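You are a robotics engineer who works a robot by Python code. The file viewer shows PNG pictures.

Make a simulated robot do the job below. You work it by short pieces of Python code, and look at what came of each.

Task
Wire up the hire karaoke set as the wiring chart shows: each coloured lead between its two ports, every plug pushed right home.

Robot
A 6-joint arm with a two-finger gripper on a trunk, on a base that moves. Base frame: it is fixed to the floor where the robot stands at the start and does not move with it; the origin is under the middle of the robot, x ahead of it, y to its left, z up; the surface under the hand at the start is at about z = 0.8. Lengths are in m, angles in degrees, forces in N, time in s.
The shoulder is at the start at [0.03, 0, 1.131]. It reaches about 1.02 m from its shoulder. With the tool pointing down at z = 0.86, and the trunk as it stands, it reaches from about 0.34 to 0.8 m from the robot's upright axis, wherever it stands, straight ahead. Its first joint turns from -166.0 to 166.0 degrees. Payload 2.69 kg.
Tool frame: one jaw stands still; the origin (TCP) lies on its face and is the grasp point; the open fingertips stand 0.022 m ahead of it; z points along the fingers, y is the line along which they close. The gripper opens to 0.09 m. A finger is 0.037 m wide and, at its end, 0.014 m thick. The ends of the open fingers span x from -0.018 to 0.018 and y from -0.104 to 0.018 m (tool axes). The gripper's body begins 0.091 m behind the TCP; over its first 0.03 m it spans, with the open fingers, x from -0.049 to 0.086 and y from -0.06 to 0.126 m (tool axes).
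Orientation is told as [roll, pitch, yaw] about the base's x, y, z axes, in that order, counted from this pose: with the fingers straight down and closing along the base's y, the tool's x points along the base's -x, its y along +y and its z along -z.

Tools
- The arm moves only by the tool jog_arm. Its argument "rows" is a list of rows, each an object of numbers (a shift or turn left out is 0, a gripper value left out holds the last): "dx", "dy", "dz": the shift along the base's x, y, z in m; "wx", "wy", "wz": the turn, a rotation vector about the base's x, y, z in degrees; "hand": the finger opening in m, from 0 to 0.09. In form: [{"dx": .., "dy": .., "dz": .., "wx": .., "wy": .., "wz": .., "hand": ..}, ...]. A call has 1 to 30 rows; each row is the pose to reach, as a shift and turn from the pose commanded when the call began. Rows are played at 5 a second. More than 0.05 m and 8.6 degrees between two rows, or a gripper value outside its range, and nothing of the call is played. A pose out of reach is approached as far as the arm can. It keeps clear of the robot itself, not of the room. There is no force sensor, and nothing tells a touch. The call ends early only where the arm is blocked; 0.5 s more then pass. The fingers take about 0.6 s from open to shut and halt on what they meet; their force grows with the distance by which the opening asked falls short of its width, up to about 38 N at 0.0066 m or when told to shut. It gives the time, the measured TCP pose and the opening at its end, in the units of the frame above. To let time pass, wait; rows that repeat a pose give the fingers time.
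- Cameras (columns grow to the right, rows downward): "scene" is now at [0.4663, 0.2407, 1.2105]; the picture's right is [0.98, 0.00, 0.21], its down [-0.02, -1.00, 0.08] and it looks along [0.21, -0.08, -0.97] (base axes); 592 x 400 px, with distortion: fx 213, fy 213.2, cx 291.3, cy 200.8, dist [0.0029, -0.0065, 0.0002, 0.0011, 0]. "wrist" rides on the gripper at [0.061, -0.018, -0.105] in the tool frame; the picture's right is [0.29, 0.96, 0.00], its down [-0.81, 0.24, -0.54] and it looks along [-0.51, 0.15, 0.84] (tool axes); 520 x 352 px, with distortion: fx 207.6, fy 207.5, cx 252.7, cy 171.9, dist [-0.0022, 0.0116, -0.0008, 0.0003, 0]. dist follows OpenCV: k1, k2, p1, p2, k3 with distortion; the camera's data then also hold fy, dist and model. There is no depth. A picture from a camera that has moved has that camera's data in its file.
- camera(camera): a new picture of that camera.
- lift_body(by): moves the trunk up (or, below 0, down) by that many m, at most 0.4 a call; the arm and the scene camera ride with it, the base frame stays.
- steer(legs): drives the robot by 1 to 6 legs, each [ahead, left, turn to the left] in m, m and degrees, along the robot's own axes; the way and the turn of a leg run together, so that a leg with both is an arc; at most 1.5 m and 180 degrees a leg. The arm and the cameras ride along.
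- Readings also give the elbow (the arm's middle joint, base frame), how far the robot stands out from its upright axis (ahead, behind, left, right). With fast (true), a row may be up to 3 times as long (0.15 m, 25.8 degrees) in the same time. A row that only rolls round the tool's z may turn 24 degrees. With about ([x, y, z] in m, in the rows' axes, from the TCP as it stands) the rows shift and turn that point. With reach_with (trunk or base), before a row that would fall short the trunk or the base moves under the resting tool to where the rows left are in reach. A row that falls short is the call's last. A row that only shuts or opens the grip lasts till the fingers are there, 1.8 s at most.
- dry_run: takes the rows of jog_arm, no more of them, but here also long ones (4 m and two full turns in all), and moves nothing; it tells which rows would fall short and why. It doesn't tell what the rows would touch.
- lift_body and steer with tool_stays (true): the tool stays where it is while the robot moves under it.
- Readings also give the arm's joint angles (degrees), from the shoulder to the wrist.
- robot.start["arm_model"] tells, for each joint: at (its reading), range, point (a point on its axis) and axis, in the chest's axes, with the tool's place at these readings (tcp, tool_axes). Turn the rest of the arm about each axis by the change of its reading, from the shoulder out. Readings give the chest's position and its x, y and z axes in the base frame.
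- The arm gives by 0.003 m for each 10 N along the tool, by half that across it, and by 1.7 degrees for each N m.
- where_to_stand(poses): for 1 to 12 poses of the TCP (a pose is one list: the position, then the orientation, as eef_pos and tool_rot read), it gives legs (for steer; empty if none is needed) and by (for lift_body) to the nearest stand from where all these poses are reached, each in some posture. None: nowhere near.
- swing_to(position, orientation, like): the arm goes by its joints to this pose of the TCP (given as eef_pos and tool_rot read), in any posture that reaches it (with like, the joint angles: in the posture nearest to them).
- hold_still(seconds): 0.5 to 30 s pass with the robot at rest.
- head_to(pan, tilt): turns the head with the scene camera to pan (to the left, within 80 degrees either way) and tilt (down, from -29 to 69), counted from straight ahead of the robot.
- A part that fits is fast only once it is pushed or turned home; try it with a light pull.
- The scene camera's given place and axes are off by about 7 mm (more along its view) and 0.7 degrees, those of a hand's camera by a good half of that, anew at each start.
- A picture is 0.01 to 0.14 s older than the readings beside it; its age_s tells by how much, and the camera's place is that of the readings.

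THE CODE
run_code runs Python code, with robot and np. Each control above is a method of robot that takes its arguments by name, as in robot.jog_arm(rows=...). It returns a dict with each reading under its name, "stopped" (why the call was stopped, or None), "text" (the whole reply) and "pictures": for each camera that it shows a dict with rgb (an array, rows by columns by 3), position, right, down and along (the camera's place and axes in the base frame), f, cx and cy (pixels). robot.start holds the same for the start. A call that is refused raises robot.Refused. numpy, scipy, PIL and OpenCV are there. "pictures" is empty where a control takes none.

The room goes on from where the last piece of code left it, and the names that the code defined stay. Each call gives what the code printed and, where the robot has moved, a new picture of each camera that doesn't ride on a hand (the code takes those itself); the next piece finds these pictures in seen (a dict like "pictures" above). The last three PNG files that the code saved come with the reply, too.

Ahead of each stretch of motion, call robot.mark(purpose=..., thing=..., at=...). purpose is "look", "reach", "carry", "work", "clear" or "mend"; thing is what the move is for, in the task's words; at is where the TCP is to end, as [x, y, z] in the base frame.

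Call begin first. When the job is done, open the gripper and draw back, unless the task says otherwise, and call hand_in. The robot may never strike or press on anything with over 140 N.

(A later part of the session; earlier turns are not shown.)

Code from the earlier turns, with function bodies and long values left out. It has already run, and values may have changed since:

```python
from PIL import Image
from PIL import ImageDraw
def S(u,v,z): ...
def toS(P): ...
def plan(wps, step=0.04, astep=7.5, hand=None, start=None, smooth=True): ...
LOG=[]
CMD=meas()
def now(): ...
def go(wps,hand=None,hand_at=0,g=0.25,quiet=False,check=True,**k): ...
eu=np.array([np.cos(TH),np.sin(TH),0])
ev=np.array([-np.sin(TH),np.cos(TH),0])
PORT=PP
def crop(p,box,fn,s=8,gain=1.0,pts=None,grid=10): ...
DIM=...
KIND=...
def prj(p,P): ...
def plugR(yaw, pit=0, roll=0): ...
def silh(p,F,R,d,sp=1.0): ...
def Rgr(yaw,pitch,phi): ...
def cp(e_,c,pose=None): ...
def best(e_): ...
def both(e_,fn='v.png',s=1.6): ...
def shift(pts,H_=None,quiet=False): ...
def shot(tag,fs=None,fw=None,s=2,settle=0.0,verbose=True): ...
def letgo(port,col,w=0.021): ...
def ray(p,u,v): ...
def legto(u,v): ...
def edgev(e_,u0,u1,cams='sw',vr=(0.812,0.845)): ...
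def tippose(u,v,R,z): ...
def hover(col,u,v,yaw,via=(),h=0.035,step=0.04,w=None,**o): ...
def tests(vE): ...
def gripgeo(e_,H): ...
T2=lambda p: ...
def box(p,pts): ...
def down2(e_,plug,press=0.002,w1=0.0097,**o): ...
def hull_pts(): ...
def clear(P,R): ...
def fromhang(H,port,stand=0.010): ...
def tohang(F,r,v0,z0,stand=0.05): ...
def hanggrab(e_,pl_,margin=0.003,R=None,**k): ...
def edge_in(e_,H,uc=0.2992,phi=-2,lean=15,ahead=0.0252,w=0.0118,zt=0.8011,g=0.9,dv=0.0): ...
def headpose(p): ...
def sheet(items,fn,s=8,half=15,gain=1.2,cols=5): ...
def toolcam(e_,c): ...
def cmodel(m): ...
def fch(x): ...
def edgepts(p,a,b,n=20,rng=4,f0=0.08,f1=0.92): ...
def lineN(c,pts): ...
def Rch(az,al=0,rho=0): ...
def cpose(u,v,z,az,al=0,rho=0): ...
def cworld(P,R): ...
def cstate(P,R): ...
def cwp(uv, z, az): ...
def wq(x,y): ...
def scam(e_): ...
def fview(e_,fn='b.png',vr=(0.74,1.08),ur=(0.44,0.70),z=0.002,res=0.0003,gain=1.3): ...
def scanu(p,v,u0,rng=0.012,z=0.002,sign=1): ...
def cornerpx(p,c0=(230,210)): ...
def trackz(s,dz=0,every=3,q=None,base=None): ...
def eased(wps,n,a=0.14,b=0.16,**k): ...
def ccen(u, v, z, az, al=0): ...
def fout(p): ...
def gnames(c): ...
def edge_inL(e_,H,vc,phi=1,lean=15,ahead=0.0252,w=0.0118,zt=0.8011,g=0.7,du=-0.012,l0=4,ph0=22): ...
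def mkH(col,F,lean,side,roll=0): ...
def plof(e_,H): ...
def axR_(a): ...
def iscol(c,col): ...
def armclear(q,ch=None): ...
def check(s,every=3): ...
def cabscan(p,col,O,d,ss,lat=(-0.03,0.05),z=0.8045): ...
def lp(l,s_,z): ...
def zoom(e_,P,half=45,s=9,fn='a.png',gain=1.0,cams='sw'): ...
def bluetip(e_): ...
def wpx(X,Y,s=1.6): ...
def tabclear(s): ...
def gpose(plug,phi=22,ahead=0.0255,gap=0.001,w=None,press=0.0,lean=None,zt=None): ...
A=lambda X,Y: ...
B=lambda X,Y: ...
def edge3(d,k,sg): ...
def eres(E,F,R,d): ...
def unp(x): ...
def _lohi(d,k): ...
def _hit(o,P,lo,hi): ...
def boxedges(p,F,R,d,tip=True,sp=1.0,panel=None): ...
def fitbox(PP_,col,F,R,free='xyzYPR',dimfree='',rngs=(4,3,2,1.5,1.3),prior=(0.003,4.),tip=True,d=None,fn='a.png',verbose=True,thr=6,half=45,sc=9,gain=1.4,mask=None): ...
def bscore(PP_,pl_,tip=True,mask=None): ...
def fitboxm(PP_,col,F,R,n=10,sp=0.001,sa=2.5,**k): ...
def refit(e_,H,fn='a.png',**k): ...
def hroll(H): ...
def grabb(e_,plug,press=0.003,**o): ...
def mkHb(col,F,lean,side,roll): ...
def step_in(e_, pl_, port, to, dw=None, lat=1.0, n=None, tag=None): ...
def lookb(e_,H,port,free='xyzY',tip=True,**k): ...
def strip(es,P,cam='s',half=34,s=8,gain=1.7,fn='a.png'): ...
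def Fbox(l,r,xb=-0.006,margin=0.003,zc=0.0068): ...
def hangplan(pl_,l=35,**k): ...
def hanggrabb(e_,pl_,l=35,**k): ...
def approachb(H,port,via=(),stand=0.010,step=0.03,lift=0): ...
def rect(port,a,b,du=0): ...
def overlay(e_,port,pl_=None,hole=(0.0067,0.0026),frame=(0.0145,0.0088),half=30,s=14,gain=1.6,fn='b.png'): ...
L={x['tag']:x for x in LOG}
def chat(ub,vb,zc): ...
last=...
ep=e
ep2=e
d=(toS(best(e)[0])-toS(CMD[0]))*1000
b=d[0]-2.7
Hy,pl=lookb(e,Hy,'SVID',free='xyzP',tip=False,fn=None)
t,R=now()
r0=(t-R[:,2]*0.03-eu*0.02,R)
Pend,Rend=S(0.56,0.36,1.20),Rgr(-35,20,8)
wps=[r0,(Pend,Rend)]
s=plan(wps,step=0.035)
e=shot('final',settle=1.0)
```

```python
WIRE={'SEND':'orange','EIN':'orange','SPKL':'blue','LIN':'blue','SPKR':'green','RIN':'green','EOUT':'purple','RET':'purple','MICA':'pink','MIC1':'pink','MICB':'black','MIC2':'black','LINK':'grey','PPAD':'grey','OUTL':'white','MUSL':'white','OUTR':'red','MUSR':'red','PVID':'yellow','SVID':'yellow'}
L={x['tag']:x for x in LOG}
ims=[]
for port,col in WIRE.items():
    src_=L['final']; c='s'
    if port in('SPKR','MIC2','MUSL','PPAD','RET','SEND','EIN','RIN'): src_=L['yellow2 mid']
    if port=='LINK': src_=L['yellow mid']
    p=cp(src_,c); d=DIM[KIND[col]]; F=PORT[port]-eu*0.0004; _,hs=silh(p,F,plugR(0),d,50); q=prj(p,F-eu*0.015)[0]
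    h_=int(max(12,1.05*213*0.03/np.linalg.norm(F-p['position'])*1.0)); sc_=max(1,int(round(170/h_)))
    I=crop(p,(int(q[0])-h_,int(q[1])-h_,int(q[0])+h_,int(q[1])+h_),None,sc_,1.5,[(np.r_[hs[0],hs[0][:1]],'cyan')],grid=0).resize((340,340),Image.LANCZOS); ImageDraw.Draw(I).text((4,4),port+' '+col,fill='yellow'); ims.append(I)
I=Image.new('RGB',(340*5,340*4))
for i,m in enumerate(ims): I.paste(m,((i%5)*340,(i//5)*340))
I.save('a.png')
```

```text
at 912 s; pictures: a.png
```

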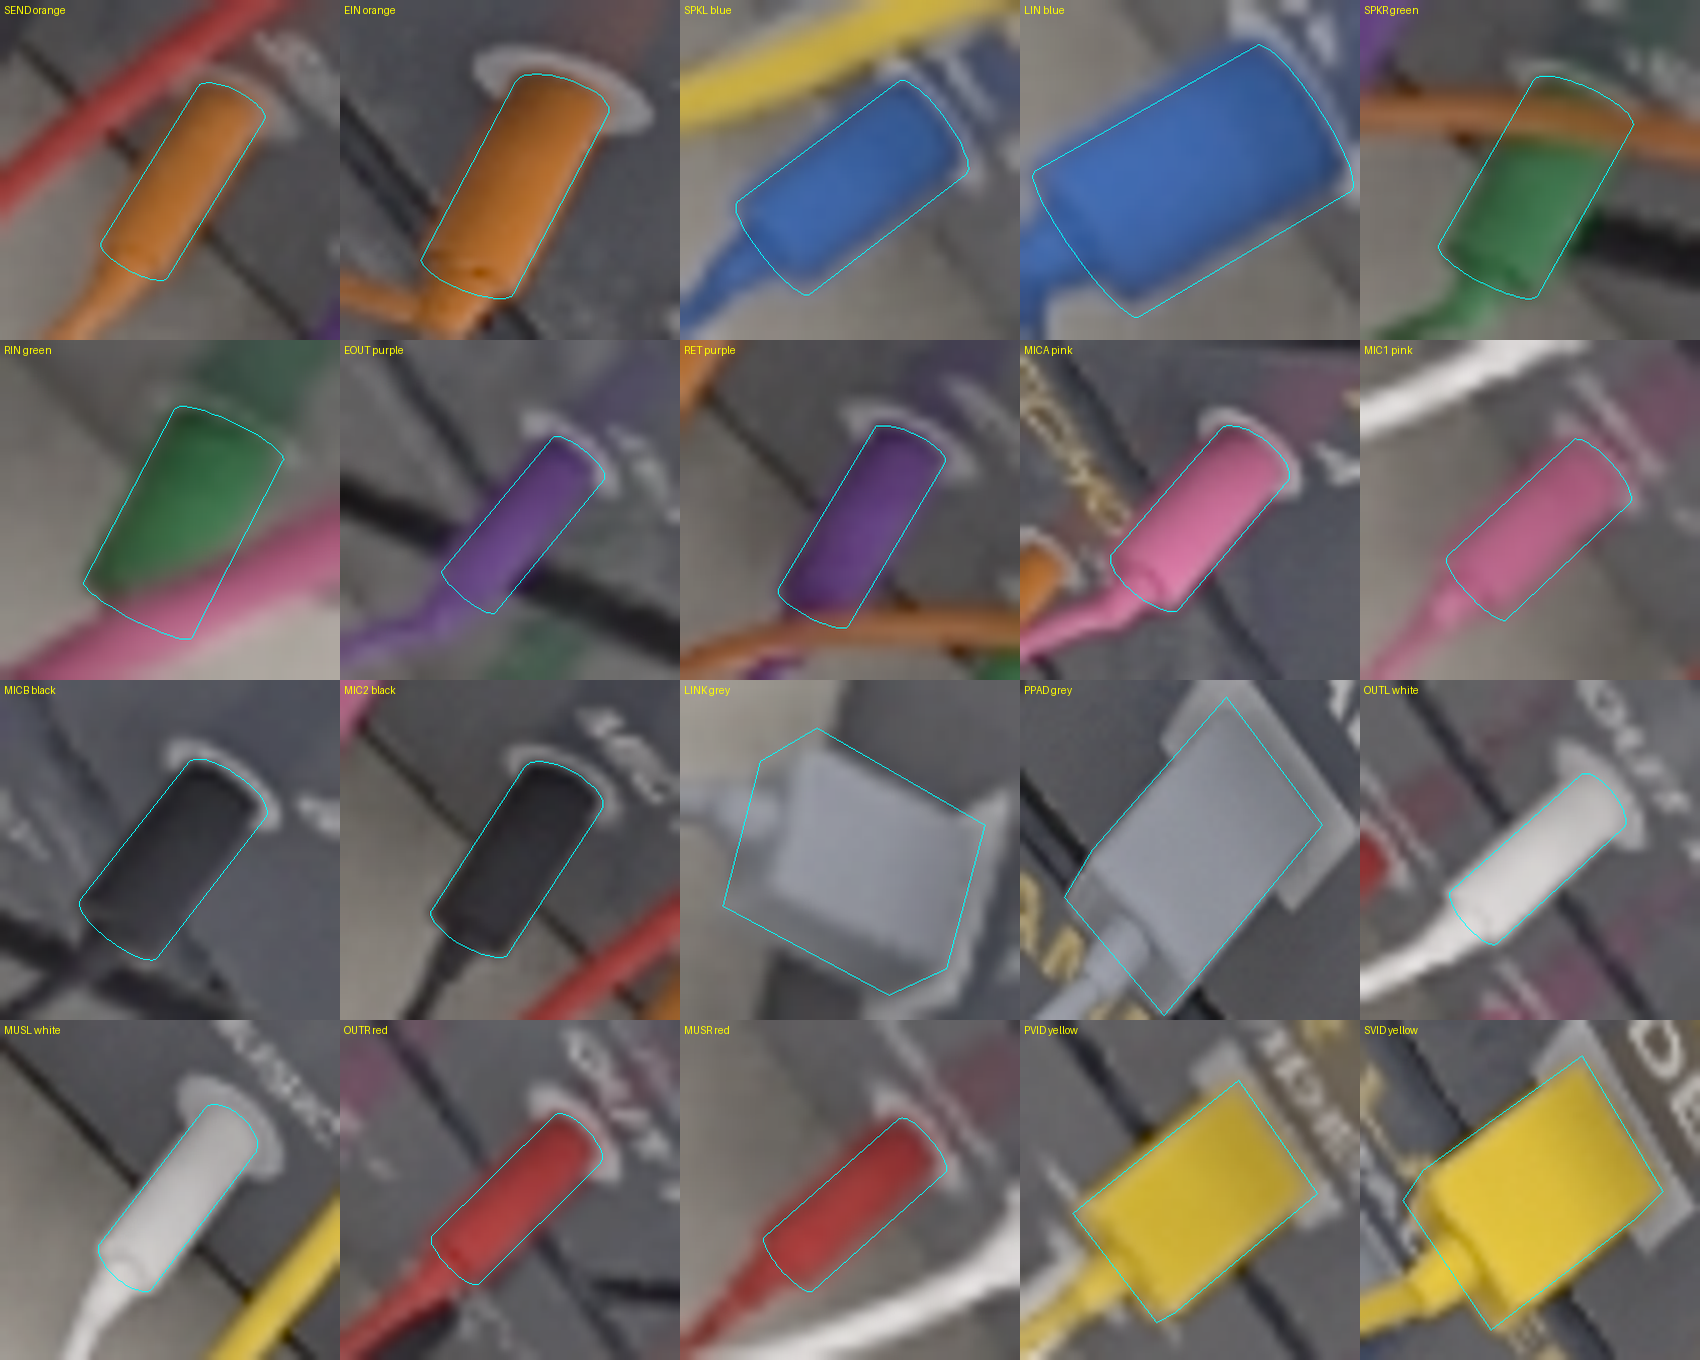

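```python
for tag,c,px_ in (('yellow2 look','s',(322,160)),('final','s',(197,265)),('grey hover','s',(318,284))):
    o,d=ray(cp(L[tag],c),*px_); print(tag,toS(o+d*(0.806-o[2])/d[2]).round(3))
t,R=best(L['final']); print(toS(t).round(3),clear(t,R),last['width'])
```

```text
yellow2 look [0.477 0.223 0.806]
final [0.478 0.226 0.806]
grey hover [ 0.449 -0.189  0.806]
[0.561 0.361 1.202] ('stack', np.float64(0.223), 'minz 1.249') 0.0704
at 912 s; pictures: none, as the robot has not moved
```

Request:
hand_in()

```text
Handed in.
```

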